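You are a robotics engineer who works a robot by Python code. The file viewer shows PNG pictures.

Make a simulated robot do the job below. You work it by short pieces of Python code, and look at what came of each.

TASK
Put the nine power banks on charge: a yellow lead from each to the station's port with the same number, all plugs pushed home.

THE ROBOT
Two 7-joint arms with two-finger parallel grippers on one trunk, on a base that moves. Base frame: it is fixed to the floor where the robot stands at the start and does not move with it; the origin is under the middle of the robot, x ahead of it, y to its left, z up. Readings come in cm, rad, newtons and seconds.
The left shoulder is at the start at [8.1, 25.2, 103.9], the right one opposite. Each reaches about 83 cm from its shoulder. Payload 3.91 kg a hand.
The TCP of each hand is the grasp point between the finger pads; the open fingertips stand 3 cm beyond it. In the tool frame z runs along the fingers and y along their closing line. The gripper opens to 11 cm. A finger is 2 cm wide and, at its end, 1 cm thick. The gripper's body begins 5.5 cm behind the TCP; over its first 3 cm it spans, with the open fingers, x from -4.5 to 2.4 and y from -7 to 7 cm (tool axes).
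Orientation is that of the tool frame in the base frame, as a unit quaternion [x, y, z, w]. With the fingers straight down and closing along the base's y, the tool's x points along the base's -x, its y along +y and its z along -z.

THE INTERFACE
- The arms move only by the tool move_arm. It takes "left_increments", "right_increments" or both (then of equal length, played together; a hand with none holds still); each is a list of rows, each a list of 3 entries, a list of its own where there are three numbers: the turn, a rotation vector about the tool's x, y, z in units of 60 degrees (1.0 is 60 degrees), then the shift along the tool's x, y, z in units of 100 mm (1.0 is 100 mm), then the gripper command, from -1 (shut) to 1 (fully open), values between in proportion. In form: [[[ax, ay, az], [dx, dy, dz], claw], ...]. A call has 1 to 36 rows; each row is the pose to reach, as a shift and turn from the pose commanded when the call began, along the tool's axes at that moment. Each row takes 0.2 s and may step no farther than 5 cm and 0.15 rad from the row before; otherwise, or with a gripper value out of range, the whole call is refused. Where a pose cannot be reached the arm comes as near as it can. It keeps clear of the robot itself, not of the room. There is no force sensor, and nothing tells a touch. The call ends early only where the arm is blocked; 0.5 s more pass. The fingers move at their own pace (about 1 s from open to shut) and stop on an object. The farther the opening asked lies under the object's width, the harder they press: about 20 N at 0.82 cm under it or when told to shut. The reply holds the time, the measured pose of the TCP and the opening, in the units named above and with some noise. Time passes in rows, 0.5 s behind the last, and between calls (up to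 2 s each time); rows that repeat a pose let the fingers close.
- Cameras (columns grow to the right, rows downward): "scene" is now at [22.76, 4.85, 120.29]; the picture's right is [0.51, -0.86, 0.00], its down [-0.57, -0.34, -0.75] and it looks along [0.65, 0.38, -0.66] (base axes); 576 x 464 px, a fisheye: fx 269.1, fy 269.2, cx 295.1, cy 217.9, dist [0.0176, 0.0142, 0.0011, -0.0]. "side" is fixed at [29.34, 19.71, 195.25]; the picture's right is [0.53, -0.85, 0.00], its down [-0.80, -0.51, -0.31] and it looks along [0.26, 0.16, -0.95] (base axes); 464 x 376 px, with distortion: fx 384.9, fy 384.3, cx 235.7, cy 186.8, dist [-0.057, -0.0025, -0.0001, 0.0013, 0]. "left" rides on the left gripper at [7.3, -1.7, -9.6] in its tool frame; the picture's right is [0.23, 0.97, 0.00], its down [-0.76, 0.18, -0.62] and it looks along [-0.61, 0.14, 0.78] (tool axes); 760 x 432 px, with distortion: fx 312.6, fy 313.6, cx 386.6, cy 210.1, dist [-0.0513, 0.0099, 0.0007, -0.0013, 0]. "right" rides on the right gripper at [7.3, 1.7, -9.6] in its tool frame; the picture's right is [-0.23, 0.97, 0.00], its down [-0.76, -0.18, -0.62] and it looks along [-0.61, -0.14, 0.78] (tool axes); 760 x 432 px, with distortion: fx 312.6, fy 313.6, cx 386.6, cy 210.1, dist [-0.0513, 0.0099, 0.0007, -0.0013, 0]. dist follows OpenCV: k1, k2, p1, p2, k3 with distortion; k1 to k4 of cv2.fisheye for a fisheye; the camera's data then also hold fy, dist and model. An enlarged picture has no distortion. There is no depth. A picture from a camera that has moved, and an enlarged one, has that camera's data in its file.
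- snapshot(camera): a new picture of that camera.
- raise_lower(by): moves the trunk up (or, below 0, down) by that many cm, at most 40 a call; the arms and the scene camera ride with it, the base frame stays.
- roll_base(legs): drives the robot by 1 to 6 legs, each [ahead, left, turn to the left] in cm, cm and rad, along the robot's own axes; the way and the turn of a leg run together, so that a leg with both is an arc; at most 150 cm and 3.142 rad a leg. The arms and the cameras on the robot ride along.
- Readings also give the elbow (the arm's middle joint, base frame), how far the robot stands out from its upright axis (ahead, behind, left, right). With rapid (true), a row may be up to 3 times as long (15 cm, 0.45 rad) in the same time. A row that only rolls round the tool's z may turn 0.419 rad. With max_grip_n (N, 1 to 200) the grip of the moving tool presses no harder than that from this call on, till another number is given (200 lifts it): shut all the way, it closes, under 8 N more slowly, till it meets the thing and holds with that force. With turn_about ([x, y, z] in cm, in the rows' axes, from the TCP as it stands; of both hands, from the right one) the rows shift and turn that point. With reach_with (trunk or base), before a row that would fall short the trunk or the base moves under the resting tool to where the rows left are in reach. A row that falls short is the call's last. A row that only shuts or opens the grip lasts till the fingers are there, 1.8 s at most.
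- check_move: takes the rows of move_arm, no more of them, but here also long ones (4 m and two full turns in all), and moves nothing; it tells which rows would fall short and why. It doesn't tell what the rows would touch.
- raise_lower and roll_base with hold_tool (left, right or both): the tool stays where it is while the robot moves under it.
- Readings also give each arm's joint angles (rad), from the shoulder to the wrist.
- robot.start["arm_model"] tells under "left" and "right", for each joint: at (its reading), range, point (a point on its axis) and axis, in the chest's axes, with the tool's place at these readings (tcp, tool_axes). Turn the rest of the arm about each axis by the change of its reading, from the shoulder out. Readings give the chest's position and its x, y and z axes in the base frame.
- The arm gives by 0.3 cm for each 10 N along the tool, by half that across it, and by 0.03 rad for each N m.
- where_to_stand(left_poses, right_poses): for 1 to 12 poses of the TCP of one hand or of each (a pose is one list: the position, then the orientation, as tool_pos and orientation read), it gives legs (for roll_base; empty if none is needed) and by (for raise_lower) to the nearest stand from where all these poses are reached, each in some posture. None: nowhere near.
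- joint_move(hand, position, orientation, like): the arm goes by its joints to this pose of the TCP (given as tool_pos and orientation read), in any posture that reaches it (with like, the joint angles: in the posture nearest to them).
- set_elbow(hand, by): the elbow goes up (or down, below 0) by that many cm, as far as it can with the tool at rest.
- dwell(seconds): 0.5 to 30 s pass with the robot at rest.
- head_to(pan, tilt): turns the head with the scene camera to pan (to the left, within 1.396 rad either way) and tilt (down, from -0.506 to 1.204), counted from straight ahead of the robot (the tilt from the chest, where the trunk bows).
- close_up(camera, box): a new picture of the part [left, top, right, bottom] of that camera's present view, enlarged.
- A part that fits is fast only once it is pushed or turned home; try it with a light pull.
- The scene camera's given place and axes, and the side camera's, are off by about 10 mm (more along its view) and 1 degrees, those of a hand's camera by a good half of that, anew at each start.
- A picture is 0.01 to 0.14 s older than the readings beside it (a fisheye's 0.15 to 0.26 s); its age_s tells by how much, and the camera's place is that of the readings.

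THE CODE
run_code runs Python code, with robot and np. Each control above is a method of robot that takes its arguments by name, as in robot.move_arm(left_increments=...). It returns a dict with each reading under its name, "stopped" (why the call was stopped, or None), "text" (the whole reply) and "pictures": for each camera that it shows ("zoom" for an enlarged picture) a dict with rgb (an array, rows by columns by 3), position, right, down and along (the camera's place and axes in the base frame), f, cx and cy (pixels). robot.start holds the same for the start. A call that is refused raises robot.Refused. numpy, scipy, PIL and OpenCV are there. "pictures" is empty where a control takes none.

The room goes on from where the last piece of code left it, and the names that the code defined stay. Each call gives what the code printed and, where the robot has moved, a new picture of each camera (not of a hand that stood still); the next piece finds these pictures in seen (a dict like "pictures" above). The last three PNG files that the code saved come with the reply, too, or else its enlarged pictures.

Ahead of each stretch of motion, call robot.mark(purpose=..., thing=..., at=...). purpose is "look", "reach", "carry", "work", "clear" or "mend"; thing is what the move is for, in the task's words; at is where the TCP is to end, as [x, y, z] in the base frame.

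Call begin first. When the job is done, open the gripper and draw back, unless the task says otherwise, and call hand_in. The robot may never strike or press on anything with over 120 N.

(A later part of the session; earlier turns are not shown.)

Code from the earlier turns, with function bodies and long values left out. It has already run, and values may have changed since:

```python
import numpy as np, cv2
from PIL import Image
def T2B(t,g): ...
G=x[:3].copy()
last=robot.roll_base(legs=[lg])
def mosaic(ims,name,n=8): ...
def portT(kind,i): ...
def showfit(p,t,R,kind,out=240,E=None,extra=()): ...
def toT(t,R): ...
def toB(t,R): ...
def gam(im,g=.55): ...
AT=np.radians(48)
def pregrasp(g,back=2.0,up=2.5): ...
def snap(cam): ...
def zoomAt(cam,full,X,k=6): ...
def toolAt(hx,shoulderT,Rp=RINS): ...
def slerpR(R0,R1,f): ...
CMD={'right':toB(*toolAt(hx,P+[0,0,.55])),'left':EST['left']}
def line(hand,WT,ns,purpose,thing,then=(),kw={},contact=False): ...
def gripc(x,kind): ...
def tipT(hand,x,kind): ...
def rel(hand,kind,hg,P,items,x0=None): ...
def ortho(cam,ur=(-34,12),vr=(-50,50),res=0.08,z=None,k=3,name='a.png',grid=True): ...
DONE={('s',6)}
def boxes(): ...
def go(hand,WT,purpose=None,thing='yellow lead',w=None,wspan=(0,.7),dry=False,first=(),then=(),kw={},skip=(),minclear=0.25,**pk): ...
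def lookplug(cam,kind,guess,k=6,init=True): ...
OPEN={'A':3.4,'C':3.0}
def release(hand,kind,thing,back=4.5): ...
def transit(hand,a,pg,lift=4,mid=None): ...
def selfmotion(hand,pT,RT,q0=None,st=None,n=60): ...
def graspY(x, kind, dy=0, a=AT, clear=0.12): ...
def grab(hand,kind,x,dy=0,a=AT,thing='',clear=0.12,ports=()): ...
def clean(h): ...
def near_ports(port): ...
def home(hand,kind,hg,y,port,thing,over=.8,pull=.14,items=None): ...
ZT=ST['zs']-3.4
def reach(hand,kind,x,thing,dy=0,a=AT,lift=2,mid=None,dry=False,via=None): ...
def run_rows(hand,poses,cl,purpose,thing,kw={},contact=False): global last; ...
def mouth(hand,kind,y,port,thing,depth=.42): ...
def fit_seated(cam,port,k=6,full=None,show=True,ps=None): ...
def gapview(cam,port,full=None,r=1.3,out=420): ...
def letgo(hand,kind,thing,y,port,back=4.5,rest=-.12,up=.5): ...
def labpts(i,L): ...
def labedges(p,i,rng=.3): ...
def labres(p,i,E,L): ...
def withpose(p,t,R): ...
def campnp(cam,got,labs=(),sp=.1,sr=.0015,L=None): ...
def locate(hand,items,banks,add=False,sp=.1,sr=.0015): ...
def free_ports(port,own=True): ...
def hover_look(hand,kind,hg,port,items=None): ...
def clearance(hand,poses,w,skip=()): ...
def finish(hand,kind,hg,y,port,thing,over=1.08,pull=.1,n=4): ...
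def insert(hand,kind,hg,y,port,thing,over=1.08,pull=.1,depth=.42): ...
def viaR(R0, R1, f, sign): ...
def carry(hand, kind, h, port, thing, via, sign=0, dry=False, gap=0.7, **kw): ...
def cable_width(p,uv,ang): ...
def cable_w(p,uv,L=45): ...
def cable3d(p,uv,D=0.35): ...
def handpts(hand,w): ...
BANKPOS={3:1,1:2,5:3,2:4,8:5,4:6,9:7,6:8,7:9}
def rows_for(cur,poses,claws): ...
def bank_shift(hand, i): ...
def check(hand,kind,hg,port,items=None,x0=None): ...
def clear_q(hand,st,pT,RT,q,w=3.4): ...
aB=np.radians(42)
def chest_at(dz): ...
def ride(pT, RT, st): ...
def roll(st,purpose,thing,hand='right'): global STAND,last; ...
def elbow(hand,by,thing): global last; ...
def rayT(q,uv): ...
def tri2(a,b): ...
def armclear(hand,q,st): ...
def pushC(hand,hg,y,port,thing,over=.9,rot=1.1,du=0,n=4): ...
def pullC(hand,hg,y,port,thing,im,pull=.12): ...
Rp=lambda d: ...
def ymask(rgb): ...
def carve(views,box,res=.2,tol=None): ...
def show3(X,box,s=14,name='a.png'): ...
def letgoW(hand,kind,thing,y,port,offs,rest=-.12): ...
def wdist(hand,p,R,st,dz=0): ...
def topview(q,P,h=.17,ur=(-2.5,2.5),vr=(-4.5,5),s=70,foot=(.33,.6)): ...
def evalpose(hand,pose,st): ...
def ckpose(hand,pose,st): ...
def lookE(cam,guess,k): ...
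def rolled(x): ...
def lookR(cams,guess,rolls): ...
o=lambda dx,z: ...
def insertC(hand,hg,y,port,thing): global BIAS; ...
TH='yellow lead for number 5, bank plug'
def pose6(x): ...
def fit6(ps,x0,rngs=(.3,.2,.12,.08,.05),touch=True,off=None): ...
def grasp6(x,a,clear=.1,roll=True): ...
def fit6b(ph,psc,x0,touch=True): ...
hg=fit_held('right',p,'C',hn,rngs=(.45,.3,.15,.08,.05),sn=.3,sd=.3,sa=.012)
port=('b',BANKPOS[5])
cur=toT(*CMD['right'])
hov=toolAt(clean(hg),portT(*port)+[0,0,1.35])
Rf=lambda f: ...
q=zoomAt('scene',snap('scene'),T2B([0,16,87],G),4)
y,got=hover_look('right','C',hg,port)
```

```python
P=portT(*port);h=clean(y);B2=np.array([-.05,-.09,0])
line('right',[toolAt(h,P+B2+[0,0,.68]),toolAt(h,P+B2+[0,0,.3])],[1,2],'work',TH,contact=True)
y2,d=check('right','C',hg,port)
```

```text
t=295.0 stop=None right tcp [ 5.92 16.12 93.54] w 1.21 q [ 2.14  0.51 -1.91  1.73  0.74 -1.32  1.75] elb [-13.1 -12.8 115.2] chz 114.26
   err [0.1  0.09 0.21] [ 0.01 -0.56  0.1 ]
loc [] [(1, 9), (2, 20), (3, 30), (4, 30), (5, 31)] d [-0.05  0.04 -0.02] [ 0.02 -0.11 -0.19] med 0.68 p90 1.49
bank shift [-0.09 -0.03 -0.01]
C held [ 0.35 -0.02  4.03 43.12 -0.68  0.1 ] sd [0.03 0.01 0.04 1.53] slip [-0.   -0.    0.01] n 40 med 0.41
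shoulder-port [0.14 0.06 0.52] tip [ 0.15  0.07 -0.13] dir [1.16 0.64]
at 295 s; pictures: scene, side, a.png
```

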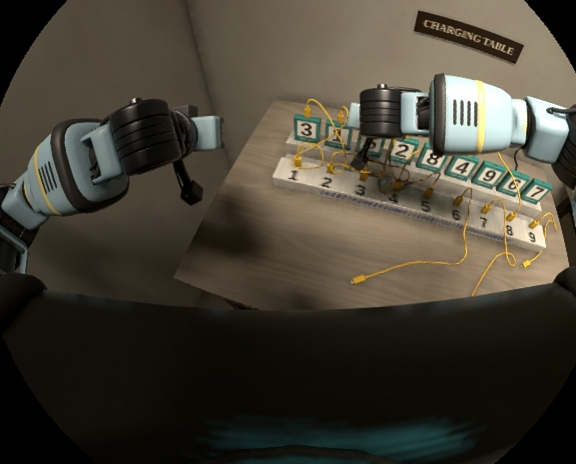

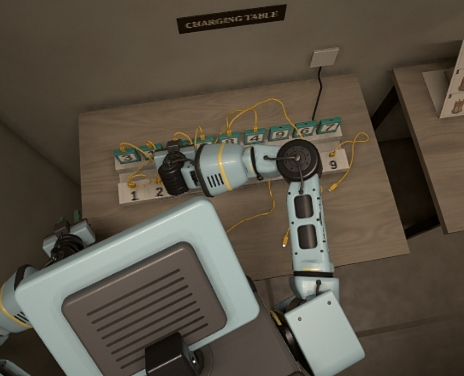

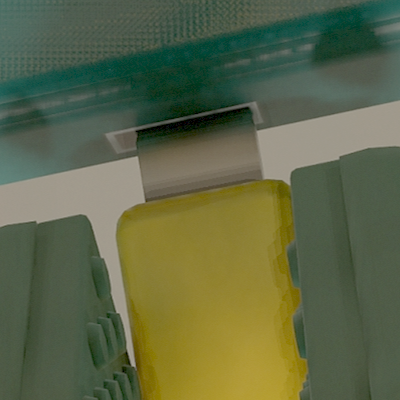

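```python
BIAS=B2.copy()
y4,d4,im4=pushC('right',hg,y,port,TH)
Image.open('a.png').save('b.png')
if d4[2]<.07: y3,d=pullC('right',hg,y,port,TH,im4,pull=.06)
```

```text
t=296.3 stop=None right tcp [ 5.82 15.97 92.95] w 1.2 q [ 2.14  0.51 -1.93  1.73  0.74 -1.3   1.76] elb [-13.5 -13.1 115.4] chz 114.14
   err [ 0.15 -0.02  0.82] [ 0.22 -1.41  0.08]
loc [] [(1, 9), (2, 21), (3, 30), (4, 32), (5, 32)] d [-0.05  0.08 -0.  ] [ 0.03 -0.09 -0.08] med 0.59 p90 1.29
bank shift [-0.05 -0.02 -0.01]
C held [ 0.2  -0.05  4.12 48.24  0.5   0.35] sd [0.02 0.01 0.03 1.24] slip [-0.04 -0.   -0.01] n 39 med 0.47
shoulder-port [ 0.31 -0.04 -0.01] tip [ 0.38 -0.04 -0.66] dir [ 6.04 -0.32]
t=297.0 stop=None right tcp [ 5.81 15.98 92.97] w 1.2 q [ 2.15  0.51 -1.92  1.73  0.75 -1.31  1.76] elb [-13.5 -13.1 115.4] chz 114.06
   err [ 0.1  -0.04 -0.09] [ 0.12 -0.05  0.01]
loc [] [(1, 9), (2, 21), (3, 29), (4, 32), (5, 32)] d [-0.    0.11 -0.04] [-0.06 -0.1  -0.09] med 0.59 p90 1.24
bank shift [-0.07 -0.03 -0.  ]
C held [ 0.2  -0.06  4.13 48.28  0.46  0.53] sd [0.02 0.01 0.03 1.18] slip [-0.04  0.   -0.01] n 39 med 0.43
shoulder-port [ 0.31 -0.04 -0.01] tip [ 0.38 -0.04 -0.66] dir [ 5.77 -0.47]
at 297 s; pictures: scene, right, side, b.png, a.png
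```

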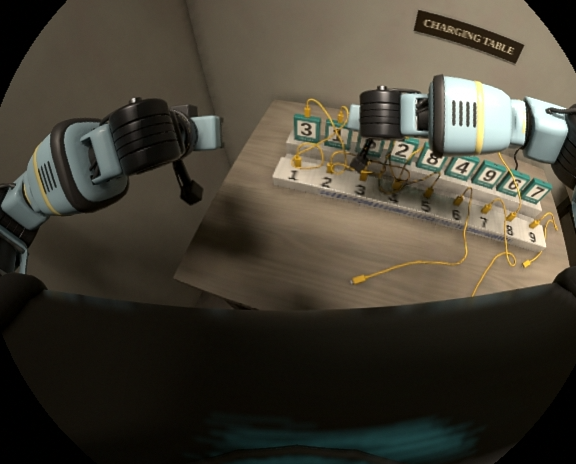

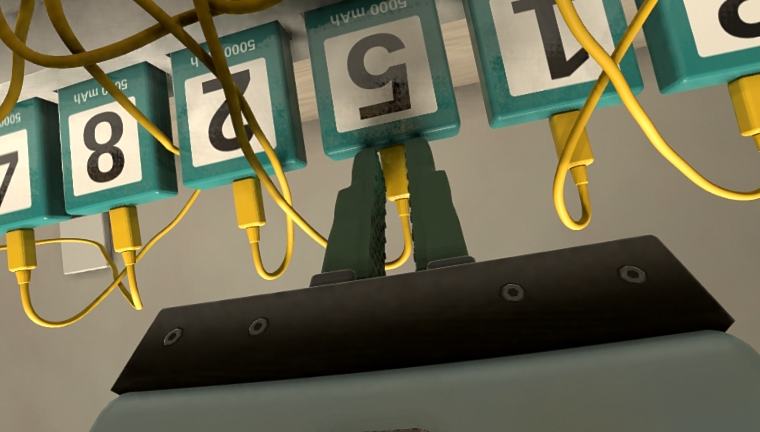

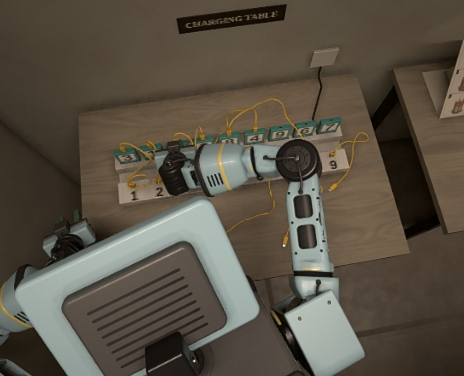

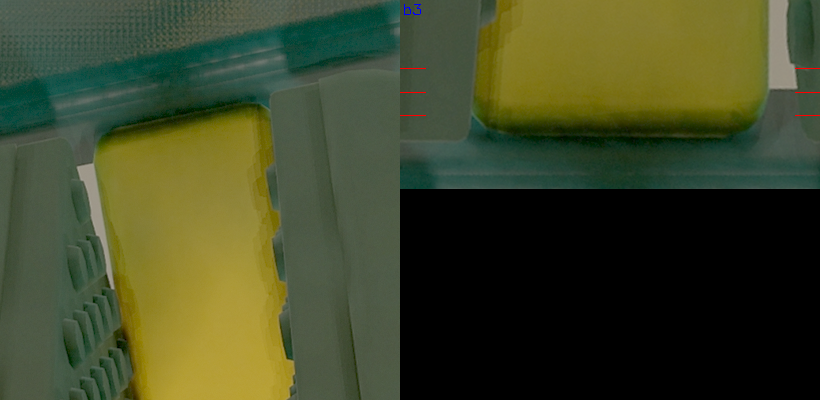

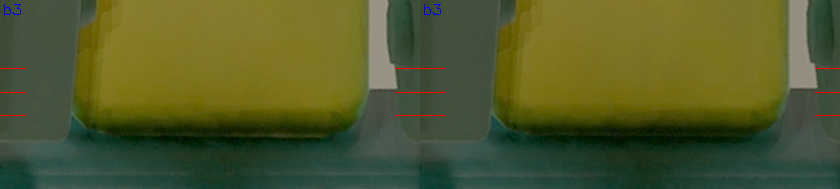

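```python
DONE.add(port);OPEN['C']=2.6
z=toolAt(clean(y),portT(*port))[1][:,2]
letgoW('right','C',TH,y,port,[tuple(-7*f*z+[0,0,f])+(0,) for f in(.12,.32,.55,.78,.93,1)],rest=-.18);OPEN['C']=3.0
locate('right',[],[2,3,4,5]);print([bank_shift('right',i) for i in (2,3,4)])
mosaic([gapview('right',('b',i),r=.9) for i in(1,2,3,4)],'c.png')
i2=ortho('side',(-32,28),(-50,5),0.07,k=4,name='a.png')
q=zoomAt('scene',snap('scene'),T2B([0,-26,84],G),4);Image.fromarray(gam(q['rgb'],.6)).save('b.png')
```

```text
t=299.3 stop=None right tcp [ 0.6  15.76 98.68] w 2.59 q [ 2.22  0.55 -1.86  1.93  0.82 -1.48  1.8 ] elb [-13.6 -14.4 118.3] chz 114.5
   err [ 0.05 -0.24  0.06] [-0.   -0.16 -0.04]
loc [] [(2, 15), (3, 26), (4, 31), (5, 36)] d [-0.03  0.03 -0.06] [-0.    0.02 -0.02] med 0.42 p90 0.86
[array([ 0.14,  0.07, -0.06]), array([ 0.07, -0.03, -0.04]), array([ 0.  ,  0.02, -0.02])]
at 299 s; pictures: scene, right, side, c.png, a.png, b.png
```

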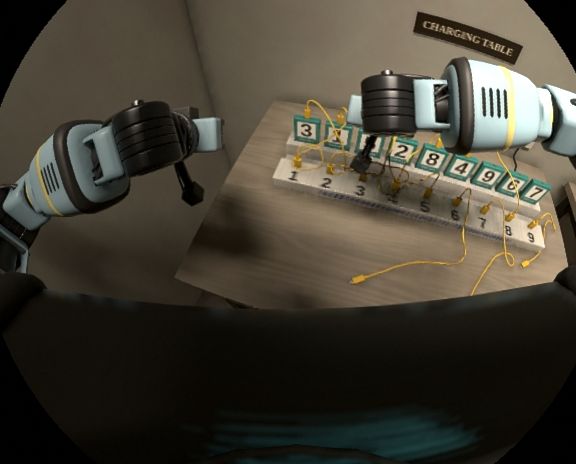

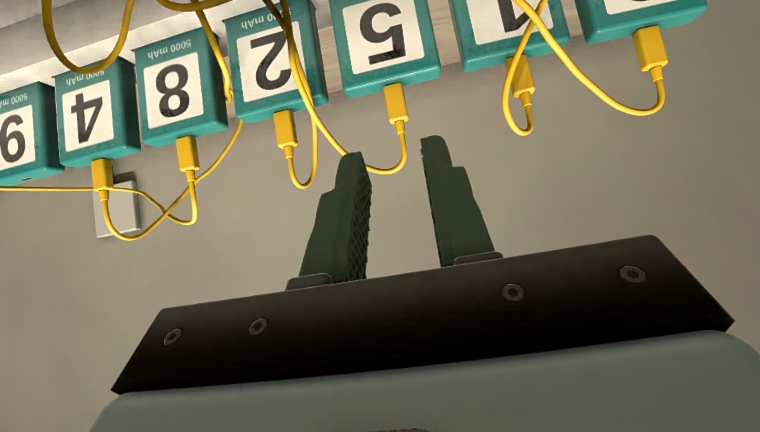

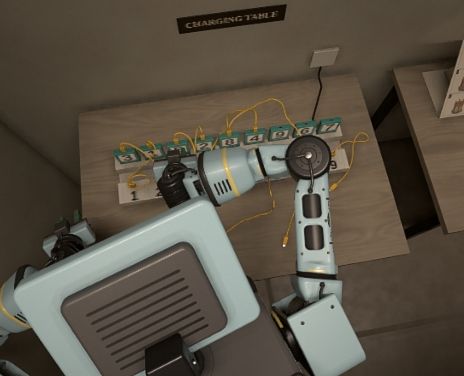

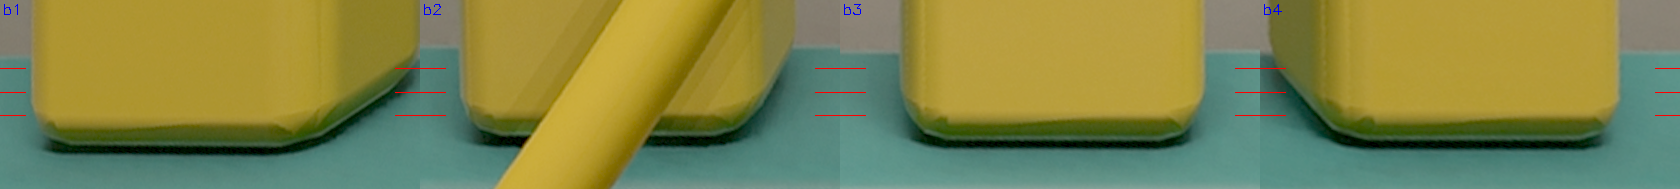

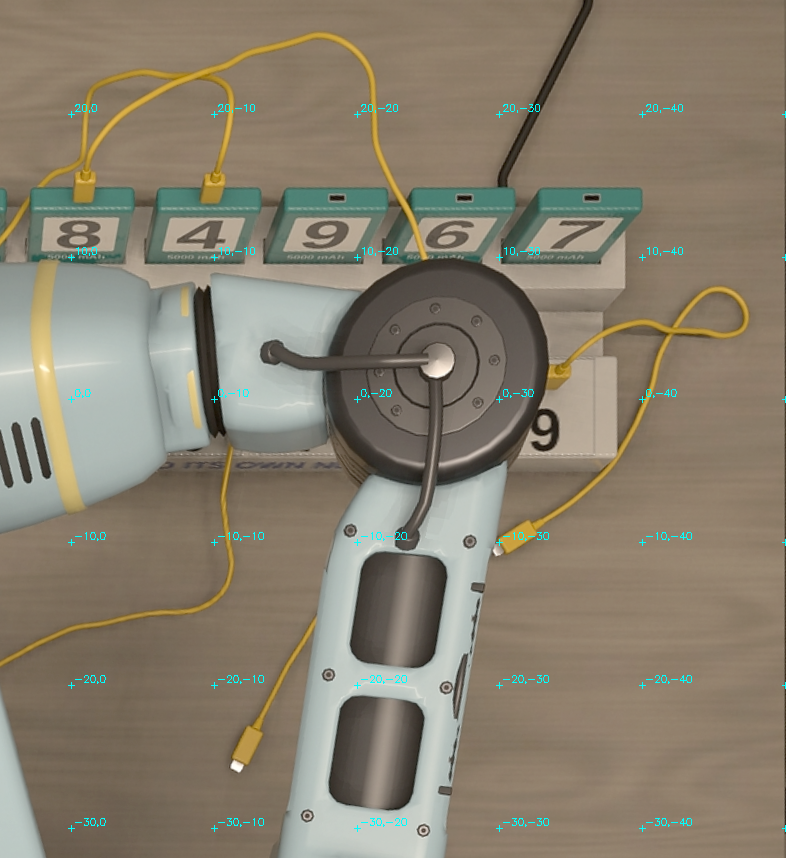

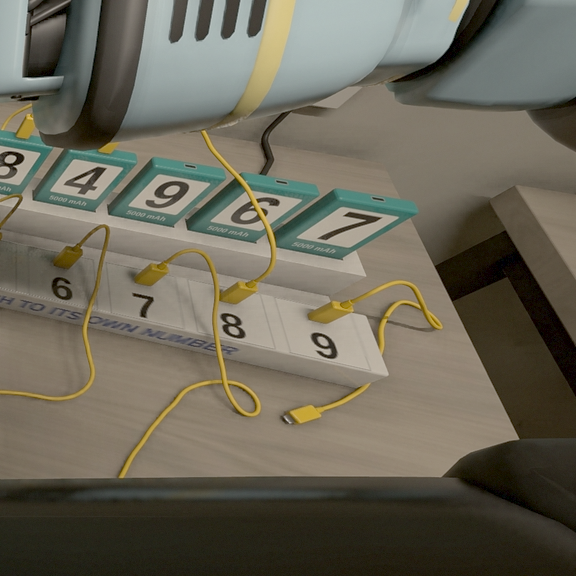

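```python
TH='yellow lead for number 6, bank plug'
x6_,im=lookplug('scene','C',[-23.8,13.4,2.17],k=10,init=False)
reach('right','C',x6_,TH,mid=(-11,13,96))
x,im2=lookplug('right','C',x6_,k=4.5,init=False);mosaic([im,im2],'a.png')
go('right',[graspY(x,'C',0,AT,.08)],'reach',TH,dry=True,skip=('table',))
```

```text
C fit [-23.975  13.335   2.144  -0.   ] n 81 med 0.41
17 rows; clear {}
t=303.1 stop=None right tcp [-21.53   9.36  84.52] w 3.01 q [ 1.6   1.09 -1.59  2.1   1.96 -0.83  1.97] elb [-22.6 -31.  105.6] chz 114.3
   err [-0.08 -0.04 -0.2 ] [-0.   -0.09 -0.1 ]
C fit [-24.021  13.529   2.141   0.   ] n 81 med 0.33
3 rows; clear {}
every row is in reach
[-22.3  10.8  80.8] True [ 1.54  1.02 -1.63  2.06  1.9  -0.76  1.96] elb [-22. -29. 104.] wr [-15.  -1.  94.]
at 303 s; pictures: scene, right, side, a.png
```

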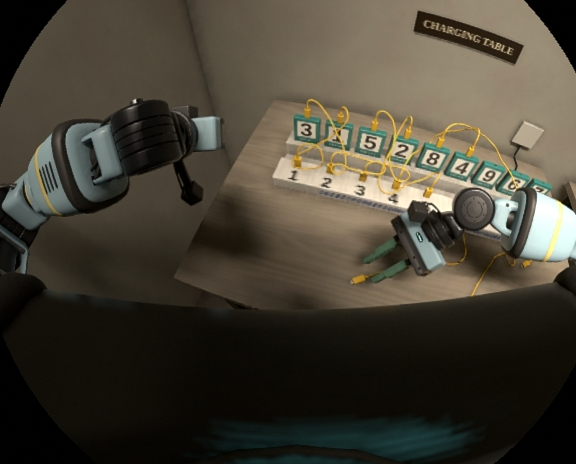

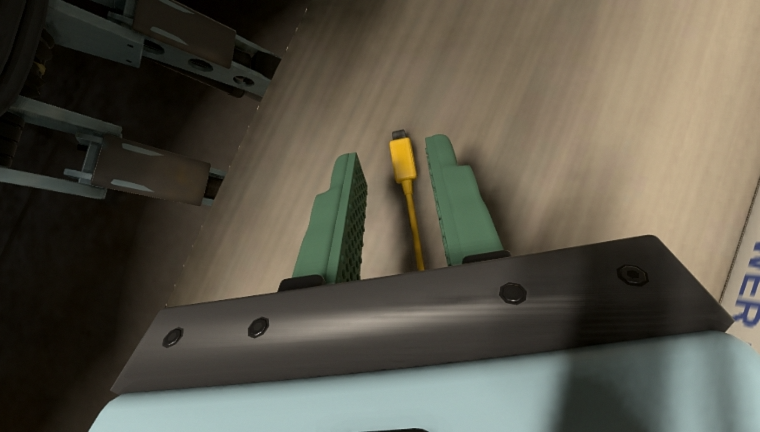

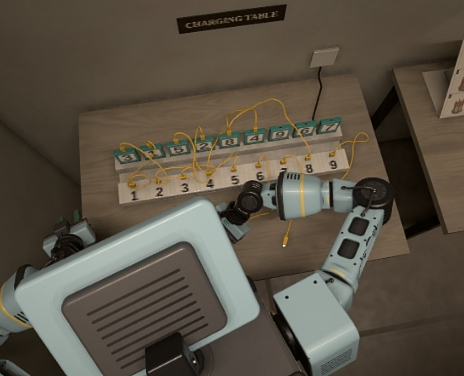

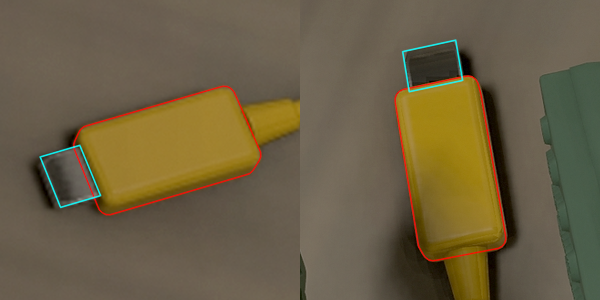

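```python
def both(x,kh=4.5,ks=16):
    x0=np.r_[x[0],x[1],ZT+.36,x[2],0.05,0];t,R=pose6(x0);ph=zoomAt('right',snap('right'),t+R@[-1.1,0,0],kh);psc=zoomAt('scene',snap('scene'),t+R@[-1.1,0,0],ks)
    for k in('right','down'):psc[k]=np.array(psc[k])
    rs=[fit6b(ph,psc,np.r_[x0[:4],pt,ro]) for pt,ro in((.05,0),(.2,0),(.1,.2),(.1,-.2))]
    Image.fromarray(np.vstack([np.hstack([gam(showfit(p,*pose6(r),'C',300),.6) for r in rs]) for p in(ph,psc)])).save('a.png');return rs
rs=both(x)
```

```text
[-24.01  13.52  78.41] [122.7  -1.2  -1. ] [0.19 0.03] sd [0.01 0.01 0.04] [0.1 0.6 0.4]
[-24.01  13.52  78.41] [122.7  -1.2  -1. ] [0.19 0.03] sd [0.01 0.01 0.04] [0.1 0.6 0.4]
[-24.02  13.5   78.44] [122.9  -0.4   7.6] [0.17 0.05] sd [0.01 0.01 0.05] [0.1 0.5 0.6]
[-24.01  13.52  78.41] [122.7  -1.2  -1. ] [0.2  0.03] sd [0.01 0.01 0.04] [0.1 0.6 0.4]
at 303 s; pictures: a.png
```

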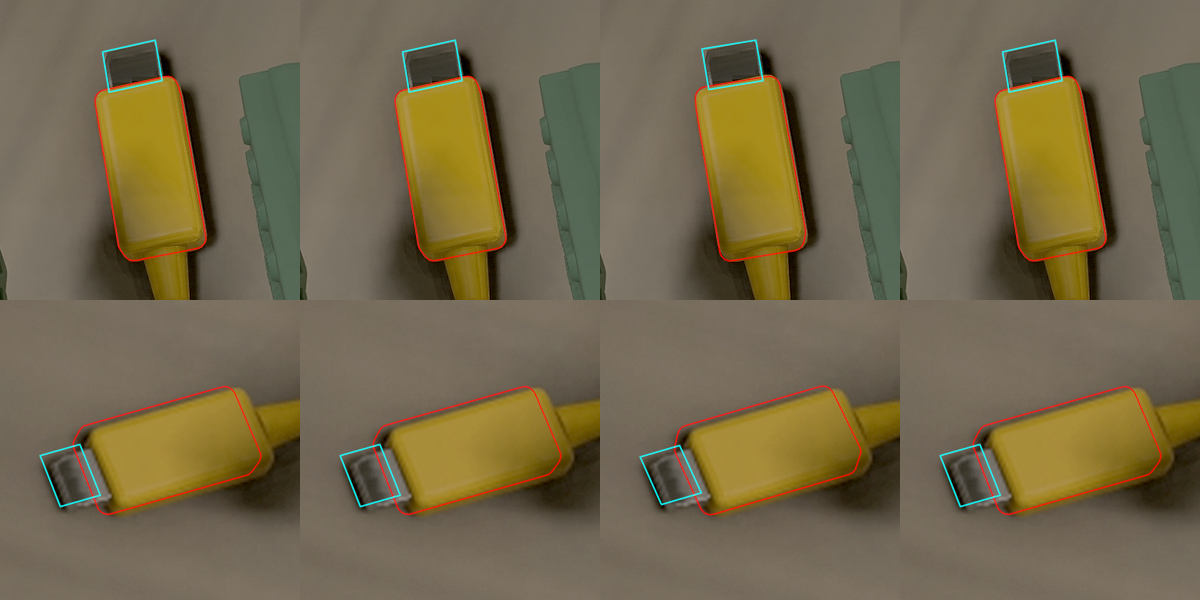

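```python
hg,HP=grab('right','C',x,0,AT,thing=TH,clear=.1)
port=('b',BANKPOS[6])
via=[((-21.3,9,86.5),0.02),((-16,-3,97),.3),((-7,-19,100.5),.72),((1,-25.3,99),.95)]
carry('right','C',hg,port,TH,via,dry=True)
```

```text
6 rows; clear {}
t=305.1 stop=None right tcp [-22.17  10.7   80.62] w 1.2 q [ 1.53  1.02 -1.61  2.05  1.9  -0.77  1.96] elb [-22.1 -29.4 103.6] chz 114.3
   err [ 0.06 -0.03 -0.1 ] [-0.07 -0.05  0.08]
C held [ 0.37 -0.02  3.97 48.03  0.05  0.07] sd [0.02 0.01 0.03 0.23] slip [-0.06  0.02  0.08] n 39 med 0.46
height over table -0.01 tilt -0.1
20 rows; clear {'hand-banks': 2.9}
every row is in reach
[-19.7   5.3  89.7] True [ 1.74  1.21 -1.53  2.19  1.92 -1.02  1.98] elb [-24. -33. 109.] wr [-13.  -5. 104.]
[-14.9  -5.   97.3] True [ 1.96  1.41 -1.42  2.22  1.86 -1.39  1.73] elb [-29. -37. 113.] wr [-13. -11. 115.]
[ -8.7 -15.9  99.8] True [ 2.01  1.59 -1.38  2.18  1.56 -1.46  1.26] elb [-34. -40. 114.] wr [-13. -18. 118.]
[  0.5 -24.2  99. ] True [ 1.95  1.67 -1.46  2.02  1.19 -1.11  0.84] elb [-37. -41. 114.] wr [-11. -24. 114.]
[  6.1 -24.   94.6] True [ 1.88  1.55 -1.54  1.87  1.   -0.89  0.85] elb [-33. -39. 113.] wr [ -7. -24. 109.]
at 305 s; pictures: scene, right, side, a.png
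```

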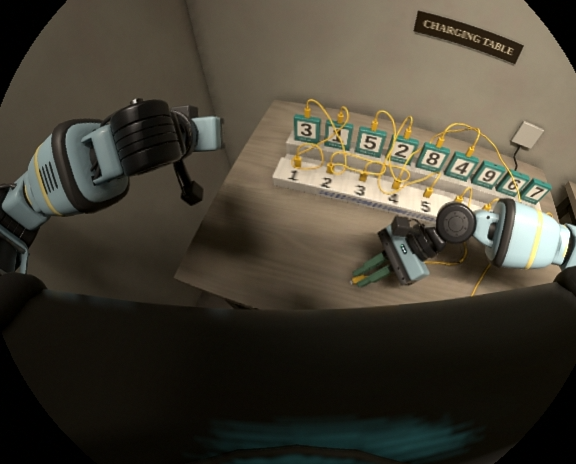

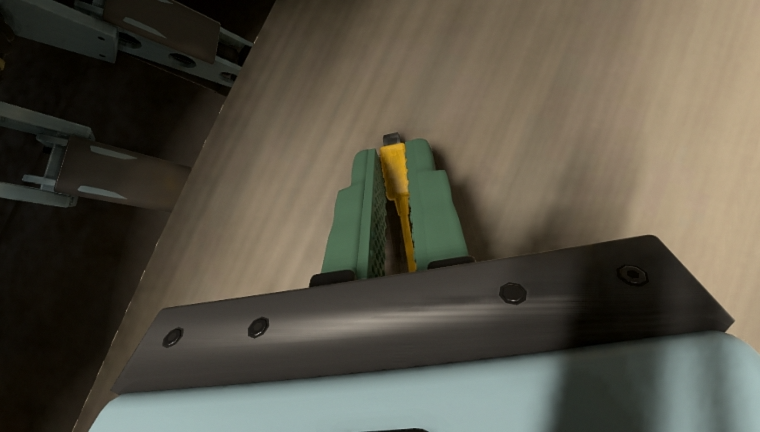

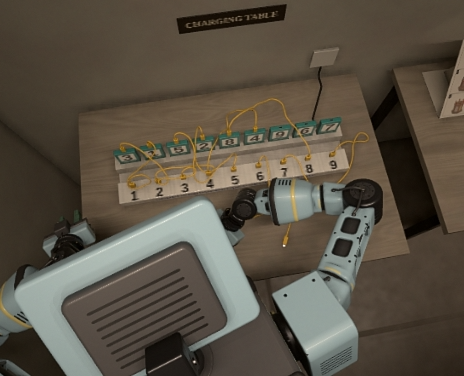

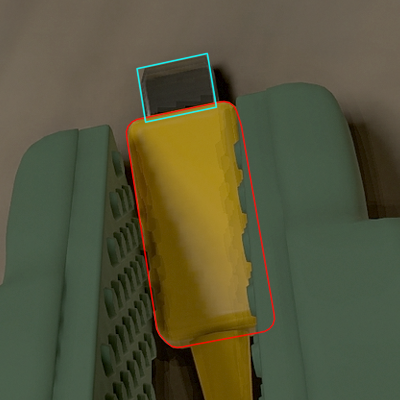

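```python
carry('right','C',hg,port,TH,via)
y,got=hover_look('right','C',hg,port);print([bank_shift('right',i) for i in(7,8,9)])
```

```text
20 rows; clear {'hand-banks': 2.9}
t=309.5 stop=None right tcp [  6.04 -24.28  94.71] w 1.2 q [ 1.84  1.55 -1.51  1.87  0.99 -0.88  0.85] elb [-33.  -39.4 113. ] chz 114.44
   err [ 0.02 -0.19  0.04] [ 0.09 -0.04 -0.21]
loc ['b7', 'b8', 'b9'] [(6, 7), (7, 21), (8, 17), (9, 36)] d [ 0.06 -0.05  0.01] [ 0.01 -0.02 -0.01] med 0.21 p90 0.82
C held [ 0.36 -0.01  3.96 48.12 -0.12 -0.08] sd [0.01 0.   0.02 0.8 ] slip [-0.01 -0.01 -0.  ] n 38 med 0.33
shoulder-port [ 0.08 -0.2   1.41] tip [ 0.08 -0.2   0.76] dir [0.14 0.19] twist -0.1
[array([ 0.02,  0.  , -0.  ]), array([ 0.04, -0.02, -0.02]), array([ 0.03, -0.04, -0.02])]
at 310 s; pictures: scene, right, side, a.png
```

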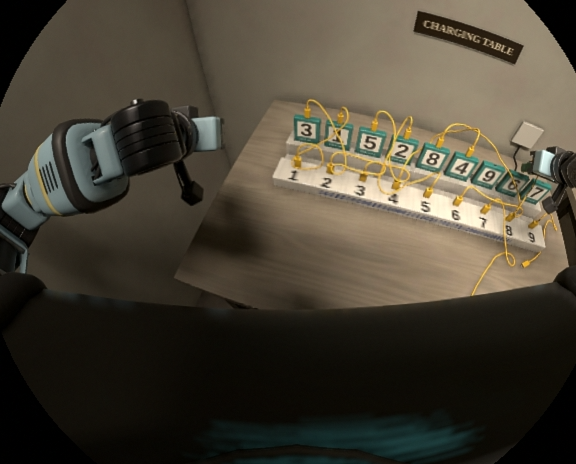

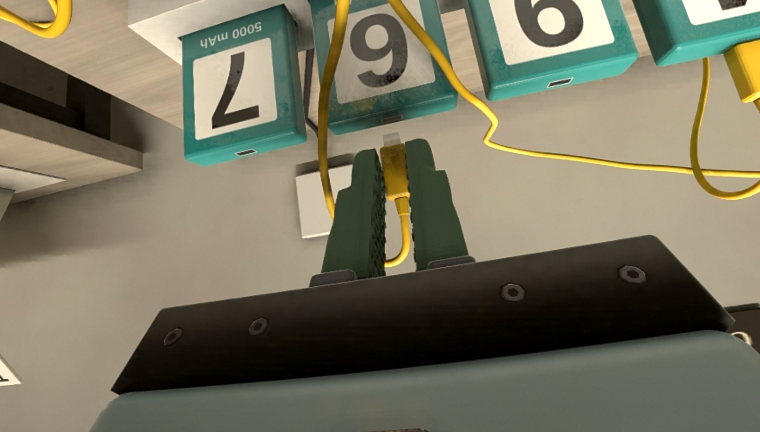

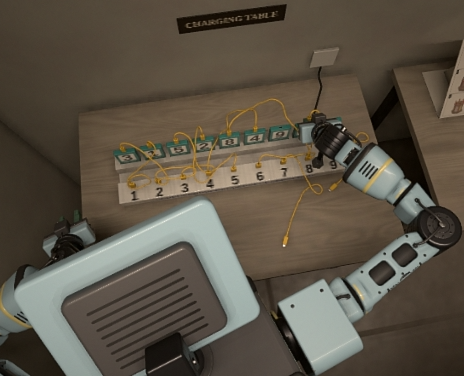

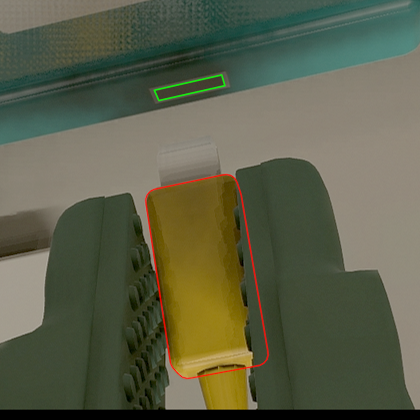

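```python
print(insertC('right',hg,y,port,TH))
```

```text
t=310.6 stop=None right tcp [  6.07 -24.    93.8 ] w 1.2 q [ 1.82  1.54 -1.52  1.87  0.96 -0.85  0.87] elb [-32.9 -39.4 112.9] chz 114.35
   err [-0.06 -0.    0.16] [ 0.   -0.52  0.26]
loc ['b7', 'b9'] [(7, 24), (9, 36)] d [0.06 0.03 0.01] [0.05 0.03 0.07] med 0.22 p90 0.65
bank shift [ 0.06 -0.02 -0.01]
C held [ 0.37 -0.01  3.96 47.85 -0.15 -0.1 ] sd [0.02 0.   0.02 1.06] slip [-0.01 -0.01  0.  ] n 38 med 0.35
shoulder-port [-0.04  0.09  0.53] tip [-0.03  0.09 -0.12] dir [0.24 0.21]
t=311.8 stop=None right tcp [  6.13 -23.92  93.29] w 1.2 q [ 1.81  1.53 -1.52  1.86  0.95 -0.85  0.89] elb [-32.8 -39.5 112.7] chz 114.31
   err [0.06 0.08 0.88] [-0.1  -1.33 -0.09]
loc ['b7', 'b9'] [(7, 25), (9, 36)] d [-0.02 -0.06 -0.01] [ 0.05 -0.01  0.05] med 0.25 p90 0.75
bank shift [ 0.07 -0.   -0.01]
C held [ 0.22 -0.03  4.08 53.92  0.39  0.16] sd [0.02 0.   0.02 0.84] slip [-0.   -0.   -0.01] n 38 med 0.66
shoulder-port [ 0.16  0.02 -0.01] tip [ 0.22  0.01 -0.65] dir [ 6.06 -0.46]
t=313.0 stop=None right tcp [  6.15 -23.74  93.29] w 1.2 q [ 1.81  1.53 -1.51  1.87  0.96 -0.86  0.88] elb [-32.8 -39.5 112.7] chz 114.43
   err [ 0.03  0.24 -0.01] [-0.14  0.06  0.1 ]
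loc ['b7', 'b9'] [(7, 26), (9, 36)] d [ 0.04 -0.09 -0.05] [0.04 0.   0.01] med 0.19 p90 0.69
bank shift [0.07 0.13 0.04]
C held [ 0.23 -0.03  4.07 53.39  0.37  0.37] sd [0.02 0.   0.02 0.87] slip [-0.01 -0.   -0.01] n 39 med 0.64
shoulder-port [ 0.16  0.01 -0.01] tip [ 0.22  0.   -0.66] dir [ 5.23 -0.46]
True
at 313 s; pictures: scene, right, side, a.png, b.png
```

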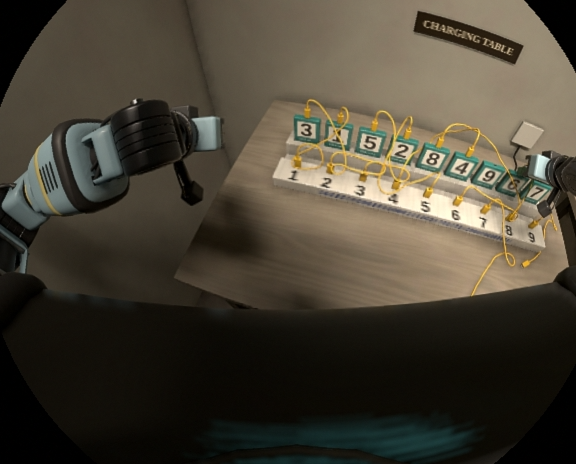

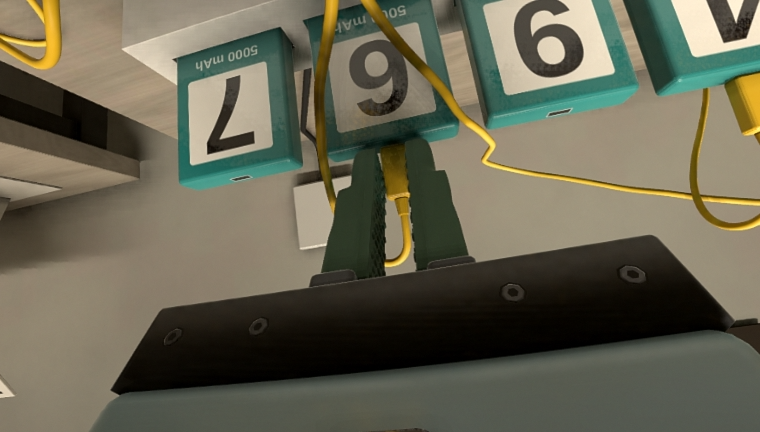

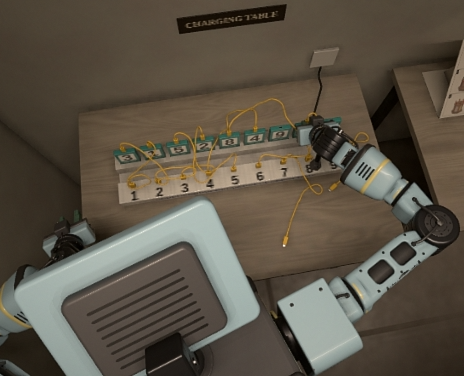

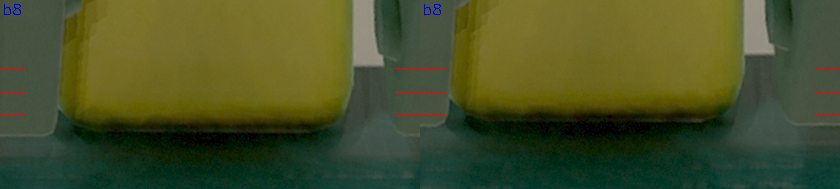

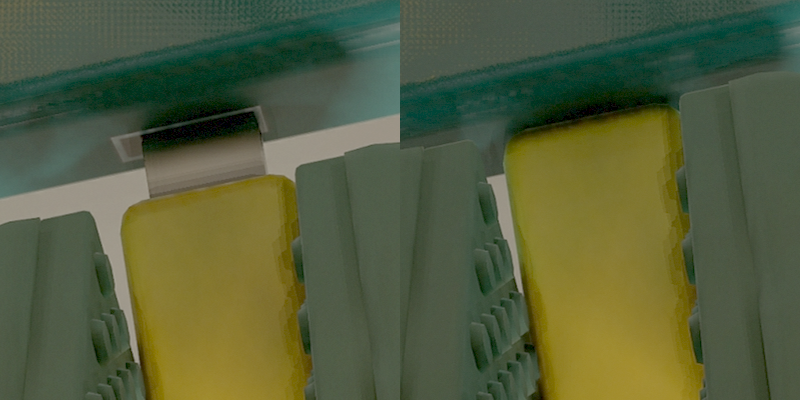

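```python
x7,i7=lookplug('side','C',[-25.3,-11.8,2.68],k=6,init=False);x9,i9=lookplug('side','C',[-10.3,-30.3,2.1],k=6,init=False)
OPEN['C']=2.6;z=toolAt(clean(y),portT(*port))[1][:,2];BIAS=np.array([0,-.04,0])
letgoW('right','C',TH,y,port,[tuple(-7*f*z+[0,0,f])+(0,) for f in(.12,.32,.55,.78,.93,1)],rest=-.22);OPEN['C']=3.0
locate('right',[('b',7),('b',9)],[7,9]);print([bank_shift('right',i) for i in (7,8,9)])
mosaic([gapview('right',('b',i),r=.9) for i in(5,6,8)],'c.png');mosaic([i7,i9],'a.png')
TH='yellow lead for number 7, bank plug'
reach('right','C',x7,TH,mid=(-12,-19,96),dry=True)
g=graspY(x9,'C',0,aB,.08);print(clearance('right',[toB(*pregrasp(g)),toB(*g)],3.0,('table',)))
```

```text
C fit [-25.332 -11.692   2.681  -0.   ] n 82 med 0.07
C fit [-10.274 -30.108   2.129  -0.   ] n 81 med 0.07
t=315.8 stop=None right tcp [  1.66 -24.    99.36] w 2.59 q [ 1.86  1.67 -1.41  2.05  1.06 -1.    0.84] elb [-36.8 -41.1 114.1] chz 114.43
   err [0.24 0.09 0.04] [-0.13 -0.14  0.05]
loc ['b7', 'b9'] [(7, 20), (9, 36)] d [ 0.02 -0.04 -0.09] [-0.01 -0.02  0.05] med 0.22 p90 0.57
[array([ 0.04, -0.  , -0.02]), array([ 0.03, -0.  , -0.02]), array([ 0.02, -0.03, -0.01])]
15 rows; clear {}
every row is in reach
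[ -2.8 -22.5  98.2] True [ 1.88  1.66 -1.37  2.07  1.3  -1.25  0.84] elb [-36. -41. 114.] wr [-11. -23. 115.]
[-10.5 -19.6  96.3] True [ 1.88  1.61 -1.36  2.05  1.68 -1.55  0.97] elb [-35. -40. 114.] wr [-10. -21. 115.]
[-16.8 -16.2  90.8] True [ 1.76  1.52 -1.48  1.96  1.99 -1.6   1.07] elb [-32. -39. 113.] wr [ -8. -21. 107.]
[-21.1 -13.8  84.7] True [ 1.61  1.43 -1.6   1.87  2.15 -1.52  1.06] elb [-30. -38. 110.] wr [ -8. -20.  97.]
{'hand-station': 0.5, 'hand-s9': 0.8}
at 316 s; pictures: scene, right, side, c.png, a.png
```

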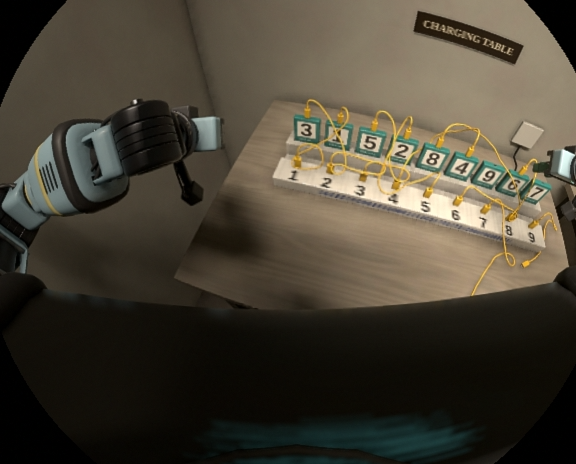

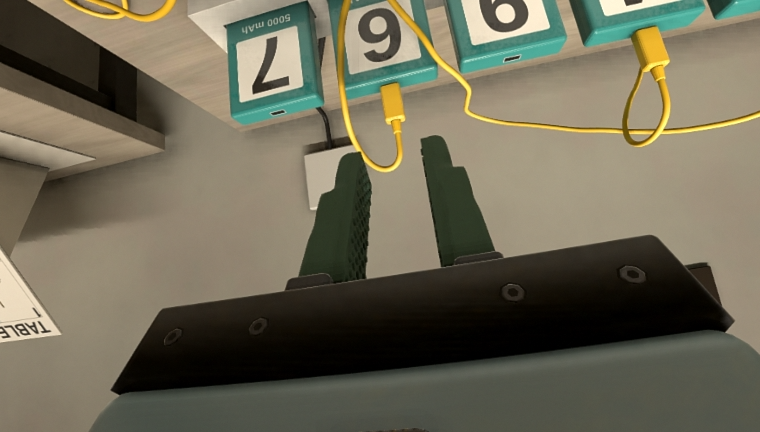

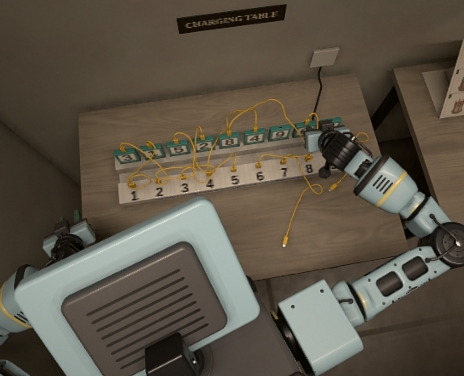

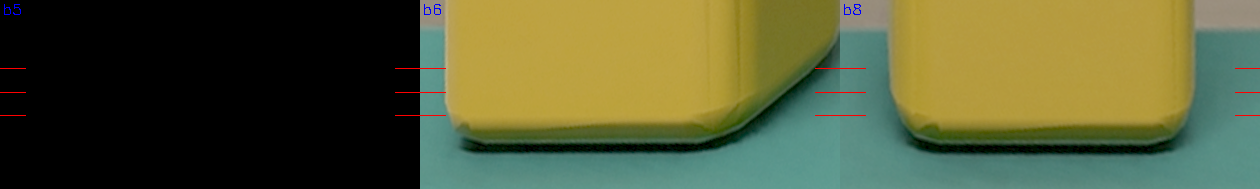

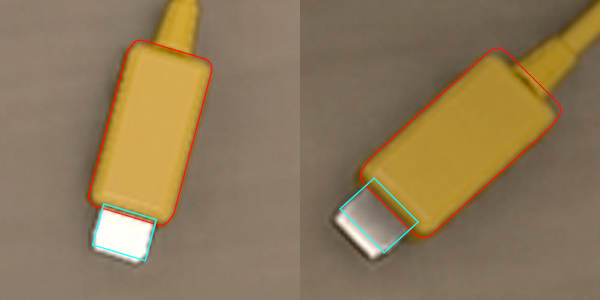

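```python
reach('right','C',x7,TH,mid=(-12,-19,96))
x,im2=lookplug('right','C',x7,k=4.5,init=False)
x0=np.r_[x[0],x[1],ZT+.36,x[2],0.0,0];t,R=pose6(x0);ph=zoomAt('right',snap('right'),t+R@[-1.1,0,0],4.5);xa=fit6([ph],x0)
mosaic([im2,gam(showfit(ph,*pose6(xa),'C',300),.7)],'a.png')
go('right',[graspY(x,'C',0,AT,.08)],'reach',TH,dry=True,skip=('table',))
```

```text
15 rows; clear {}
t=319.3 stop=None right tcp [-20.96 -13.69  84.59] w 2.97 q [ 1.66  1.42 -1.65  1.88  2.15 -1.51  1.06] elb [-30.1 -37.8 110.4] chz 114.47
   err [ 0.11  0.14 -0.01] [-0.15 -0.29  0.26]
C fit [-25.456 -11.663   2.677  -0.   ] n 82 med 0.19
[-25.48 -11.65  78.32] [153.2  -1.7  -0.3] sd [0.02 0.01 0.02 0.01 0.06 0.01] 82 0.25
3 rows; clear {}
every row is in reach
[-22.5 -13.1  80.8] True [ 1.59  1.39 -1.7   1.86  2.12 -1.4   1.02] elb [-30. -37. 109.] wr [-10. -19.  94.]
at 319 s; pictures: scene, right, side, a.png
```

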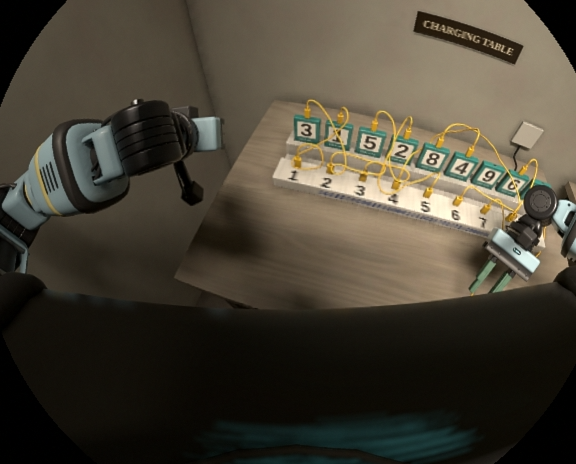

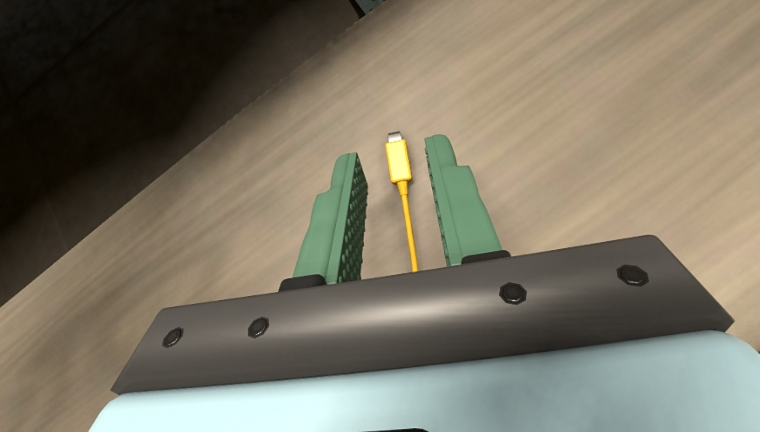

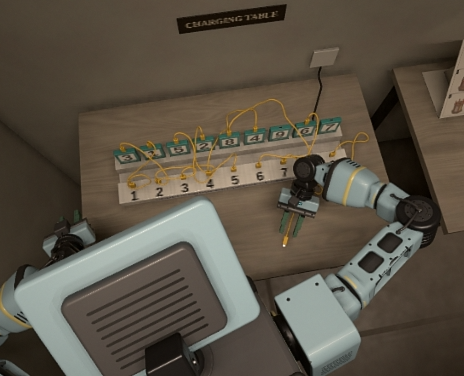

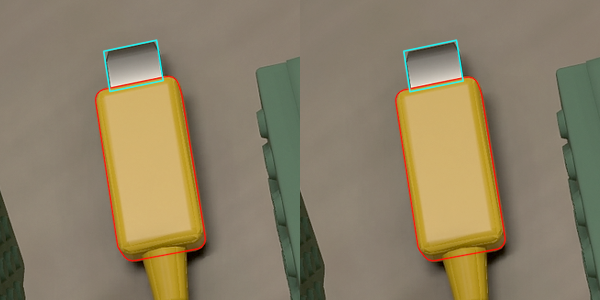

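```python
hg,HP=grab('right','C',x,0,AT,thing=TH,clear=.1);Image.open('a.png').save('b.png')
assert abs(last['right_opening' if 'right_opening' in last else [k for k in last if 'right' in k and 'open' in k][0]]-1.2)<.08 and abs(hg[1])<.1
port=('b',BANKPOS[7])
via=[((-21.3,-13.8,87),0.03),((-15,-19,99.5),.35),((-6,-28,102),.75),((1,-33,99.3),.95)]
carry('right','C',hg,port,TH,via)
y,got=hover_look('right','C',hg,port);print([bank_shift('right',i) for i in(7,8,9)])
```

```text
6 rows; clear {}
t=321.1 stop=None right tcp [-22.49 -13.04  80.9 ] w 1.23 q [ 1.58  1.39 -1.68  1.86  2.12 -1.41  1.03] elb [-29.4 -37.4 109.2] chz 114.47
   err [ 0.06  0.08 -0.02] [-0.1  -0.09  0.03]
C held [ 0.47 -0.01  4.03 48.01  0.04  0.18] sd [0.01 0.   0.03 0.23] slip [0.05 0.01 0.11] n 40 med 0.38
height over table 0.09 tilt -0.1
Traceback (most recent call last):
  File "code206", line 2, in <module>
    assert abs(last['right_opening' if 'right_opening' in last else [k for k in last if 'right' in k and 'open' in k][0]]-1.2)<.08 and abs(hg[1])<.1
                                                                    ~~~~~~~~~~~~~~~~~~~~~~~~~~~~~~~~~~~~~~~~~~~~~~~~~^^^
IndexError: list index out of range
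at 321 s; pictures: scene, right, side, a.png, b.png
```

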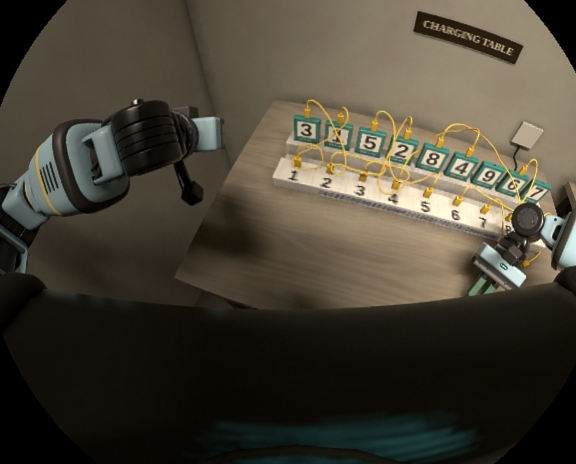

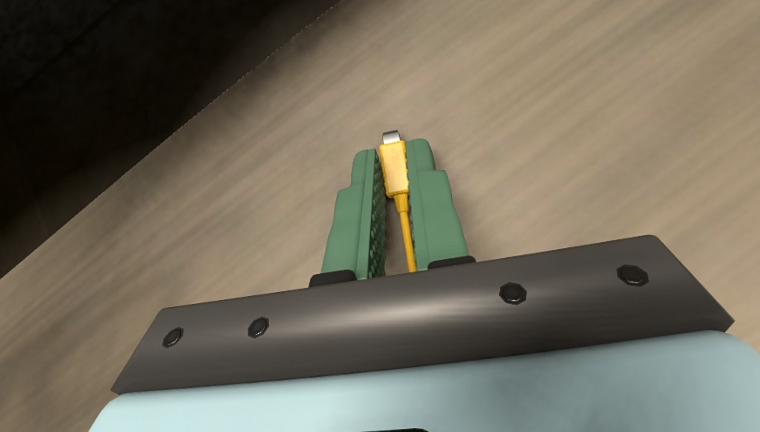

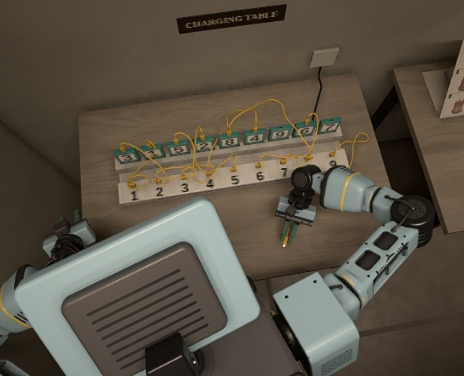

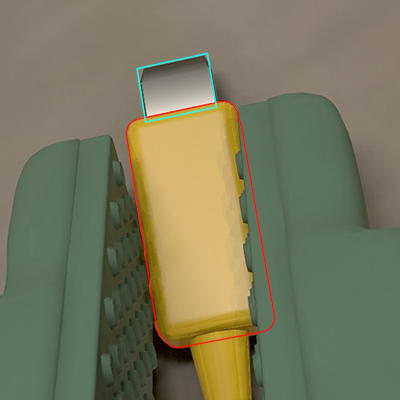

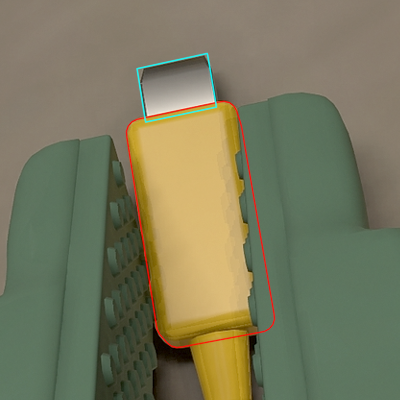

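```python
port=('b',BANKPOS[7])
via=[((-21.3,-13.8,87),0.03),((-15,-19,99.5),.35),((-6,-28,102),.75),((1,-33,99.3),.95)]
carry('right','C',hg,port,TH,via)
y,got=hover_look('right','C',hg,port);print([bank_shift('right',i) for i in(7,8,9)])
```

```text
18 rows; clear {'hand-banks': 3.0}
t=325.1 stop=None right tcp [  6.34 -32.08  94.92] w 1.22 q [ 1.87  1.64 -1.54  1.71  1.2  -0.77  0.55] elb [-35.6 -40.6 113.5] chz 114.42
   err [ 0.19 -0.02  0.15] [ 0.16  0.32 -0.02]
loc ['b7', 'b9'] [(7, 6), (8, 19), (9, 22)] d [ 0.03 -0.1  -0.08] [-0.01  0.04 -0.04] med 0.3 p90 0.8
C held [ 0.46 -0.01  4.03 48.02  0.05  0.01] sd [0.01 0.   0.02 0.76] slip [-0.01 -0.   -0.  ] n 40 med 0.3
shoulder-port [ 0.18 -0.11  1.39] tip [ 0.18 -0.11  0.74] dir [-0.3   0.11] twist -0.1
[None, array([ 0.04,  0.02, -0.02]), array([ 0.04, -0.02, -0.02])]
at 325 s; pictures: scene, right, side, a.png
```

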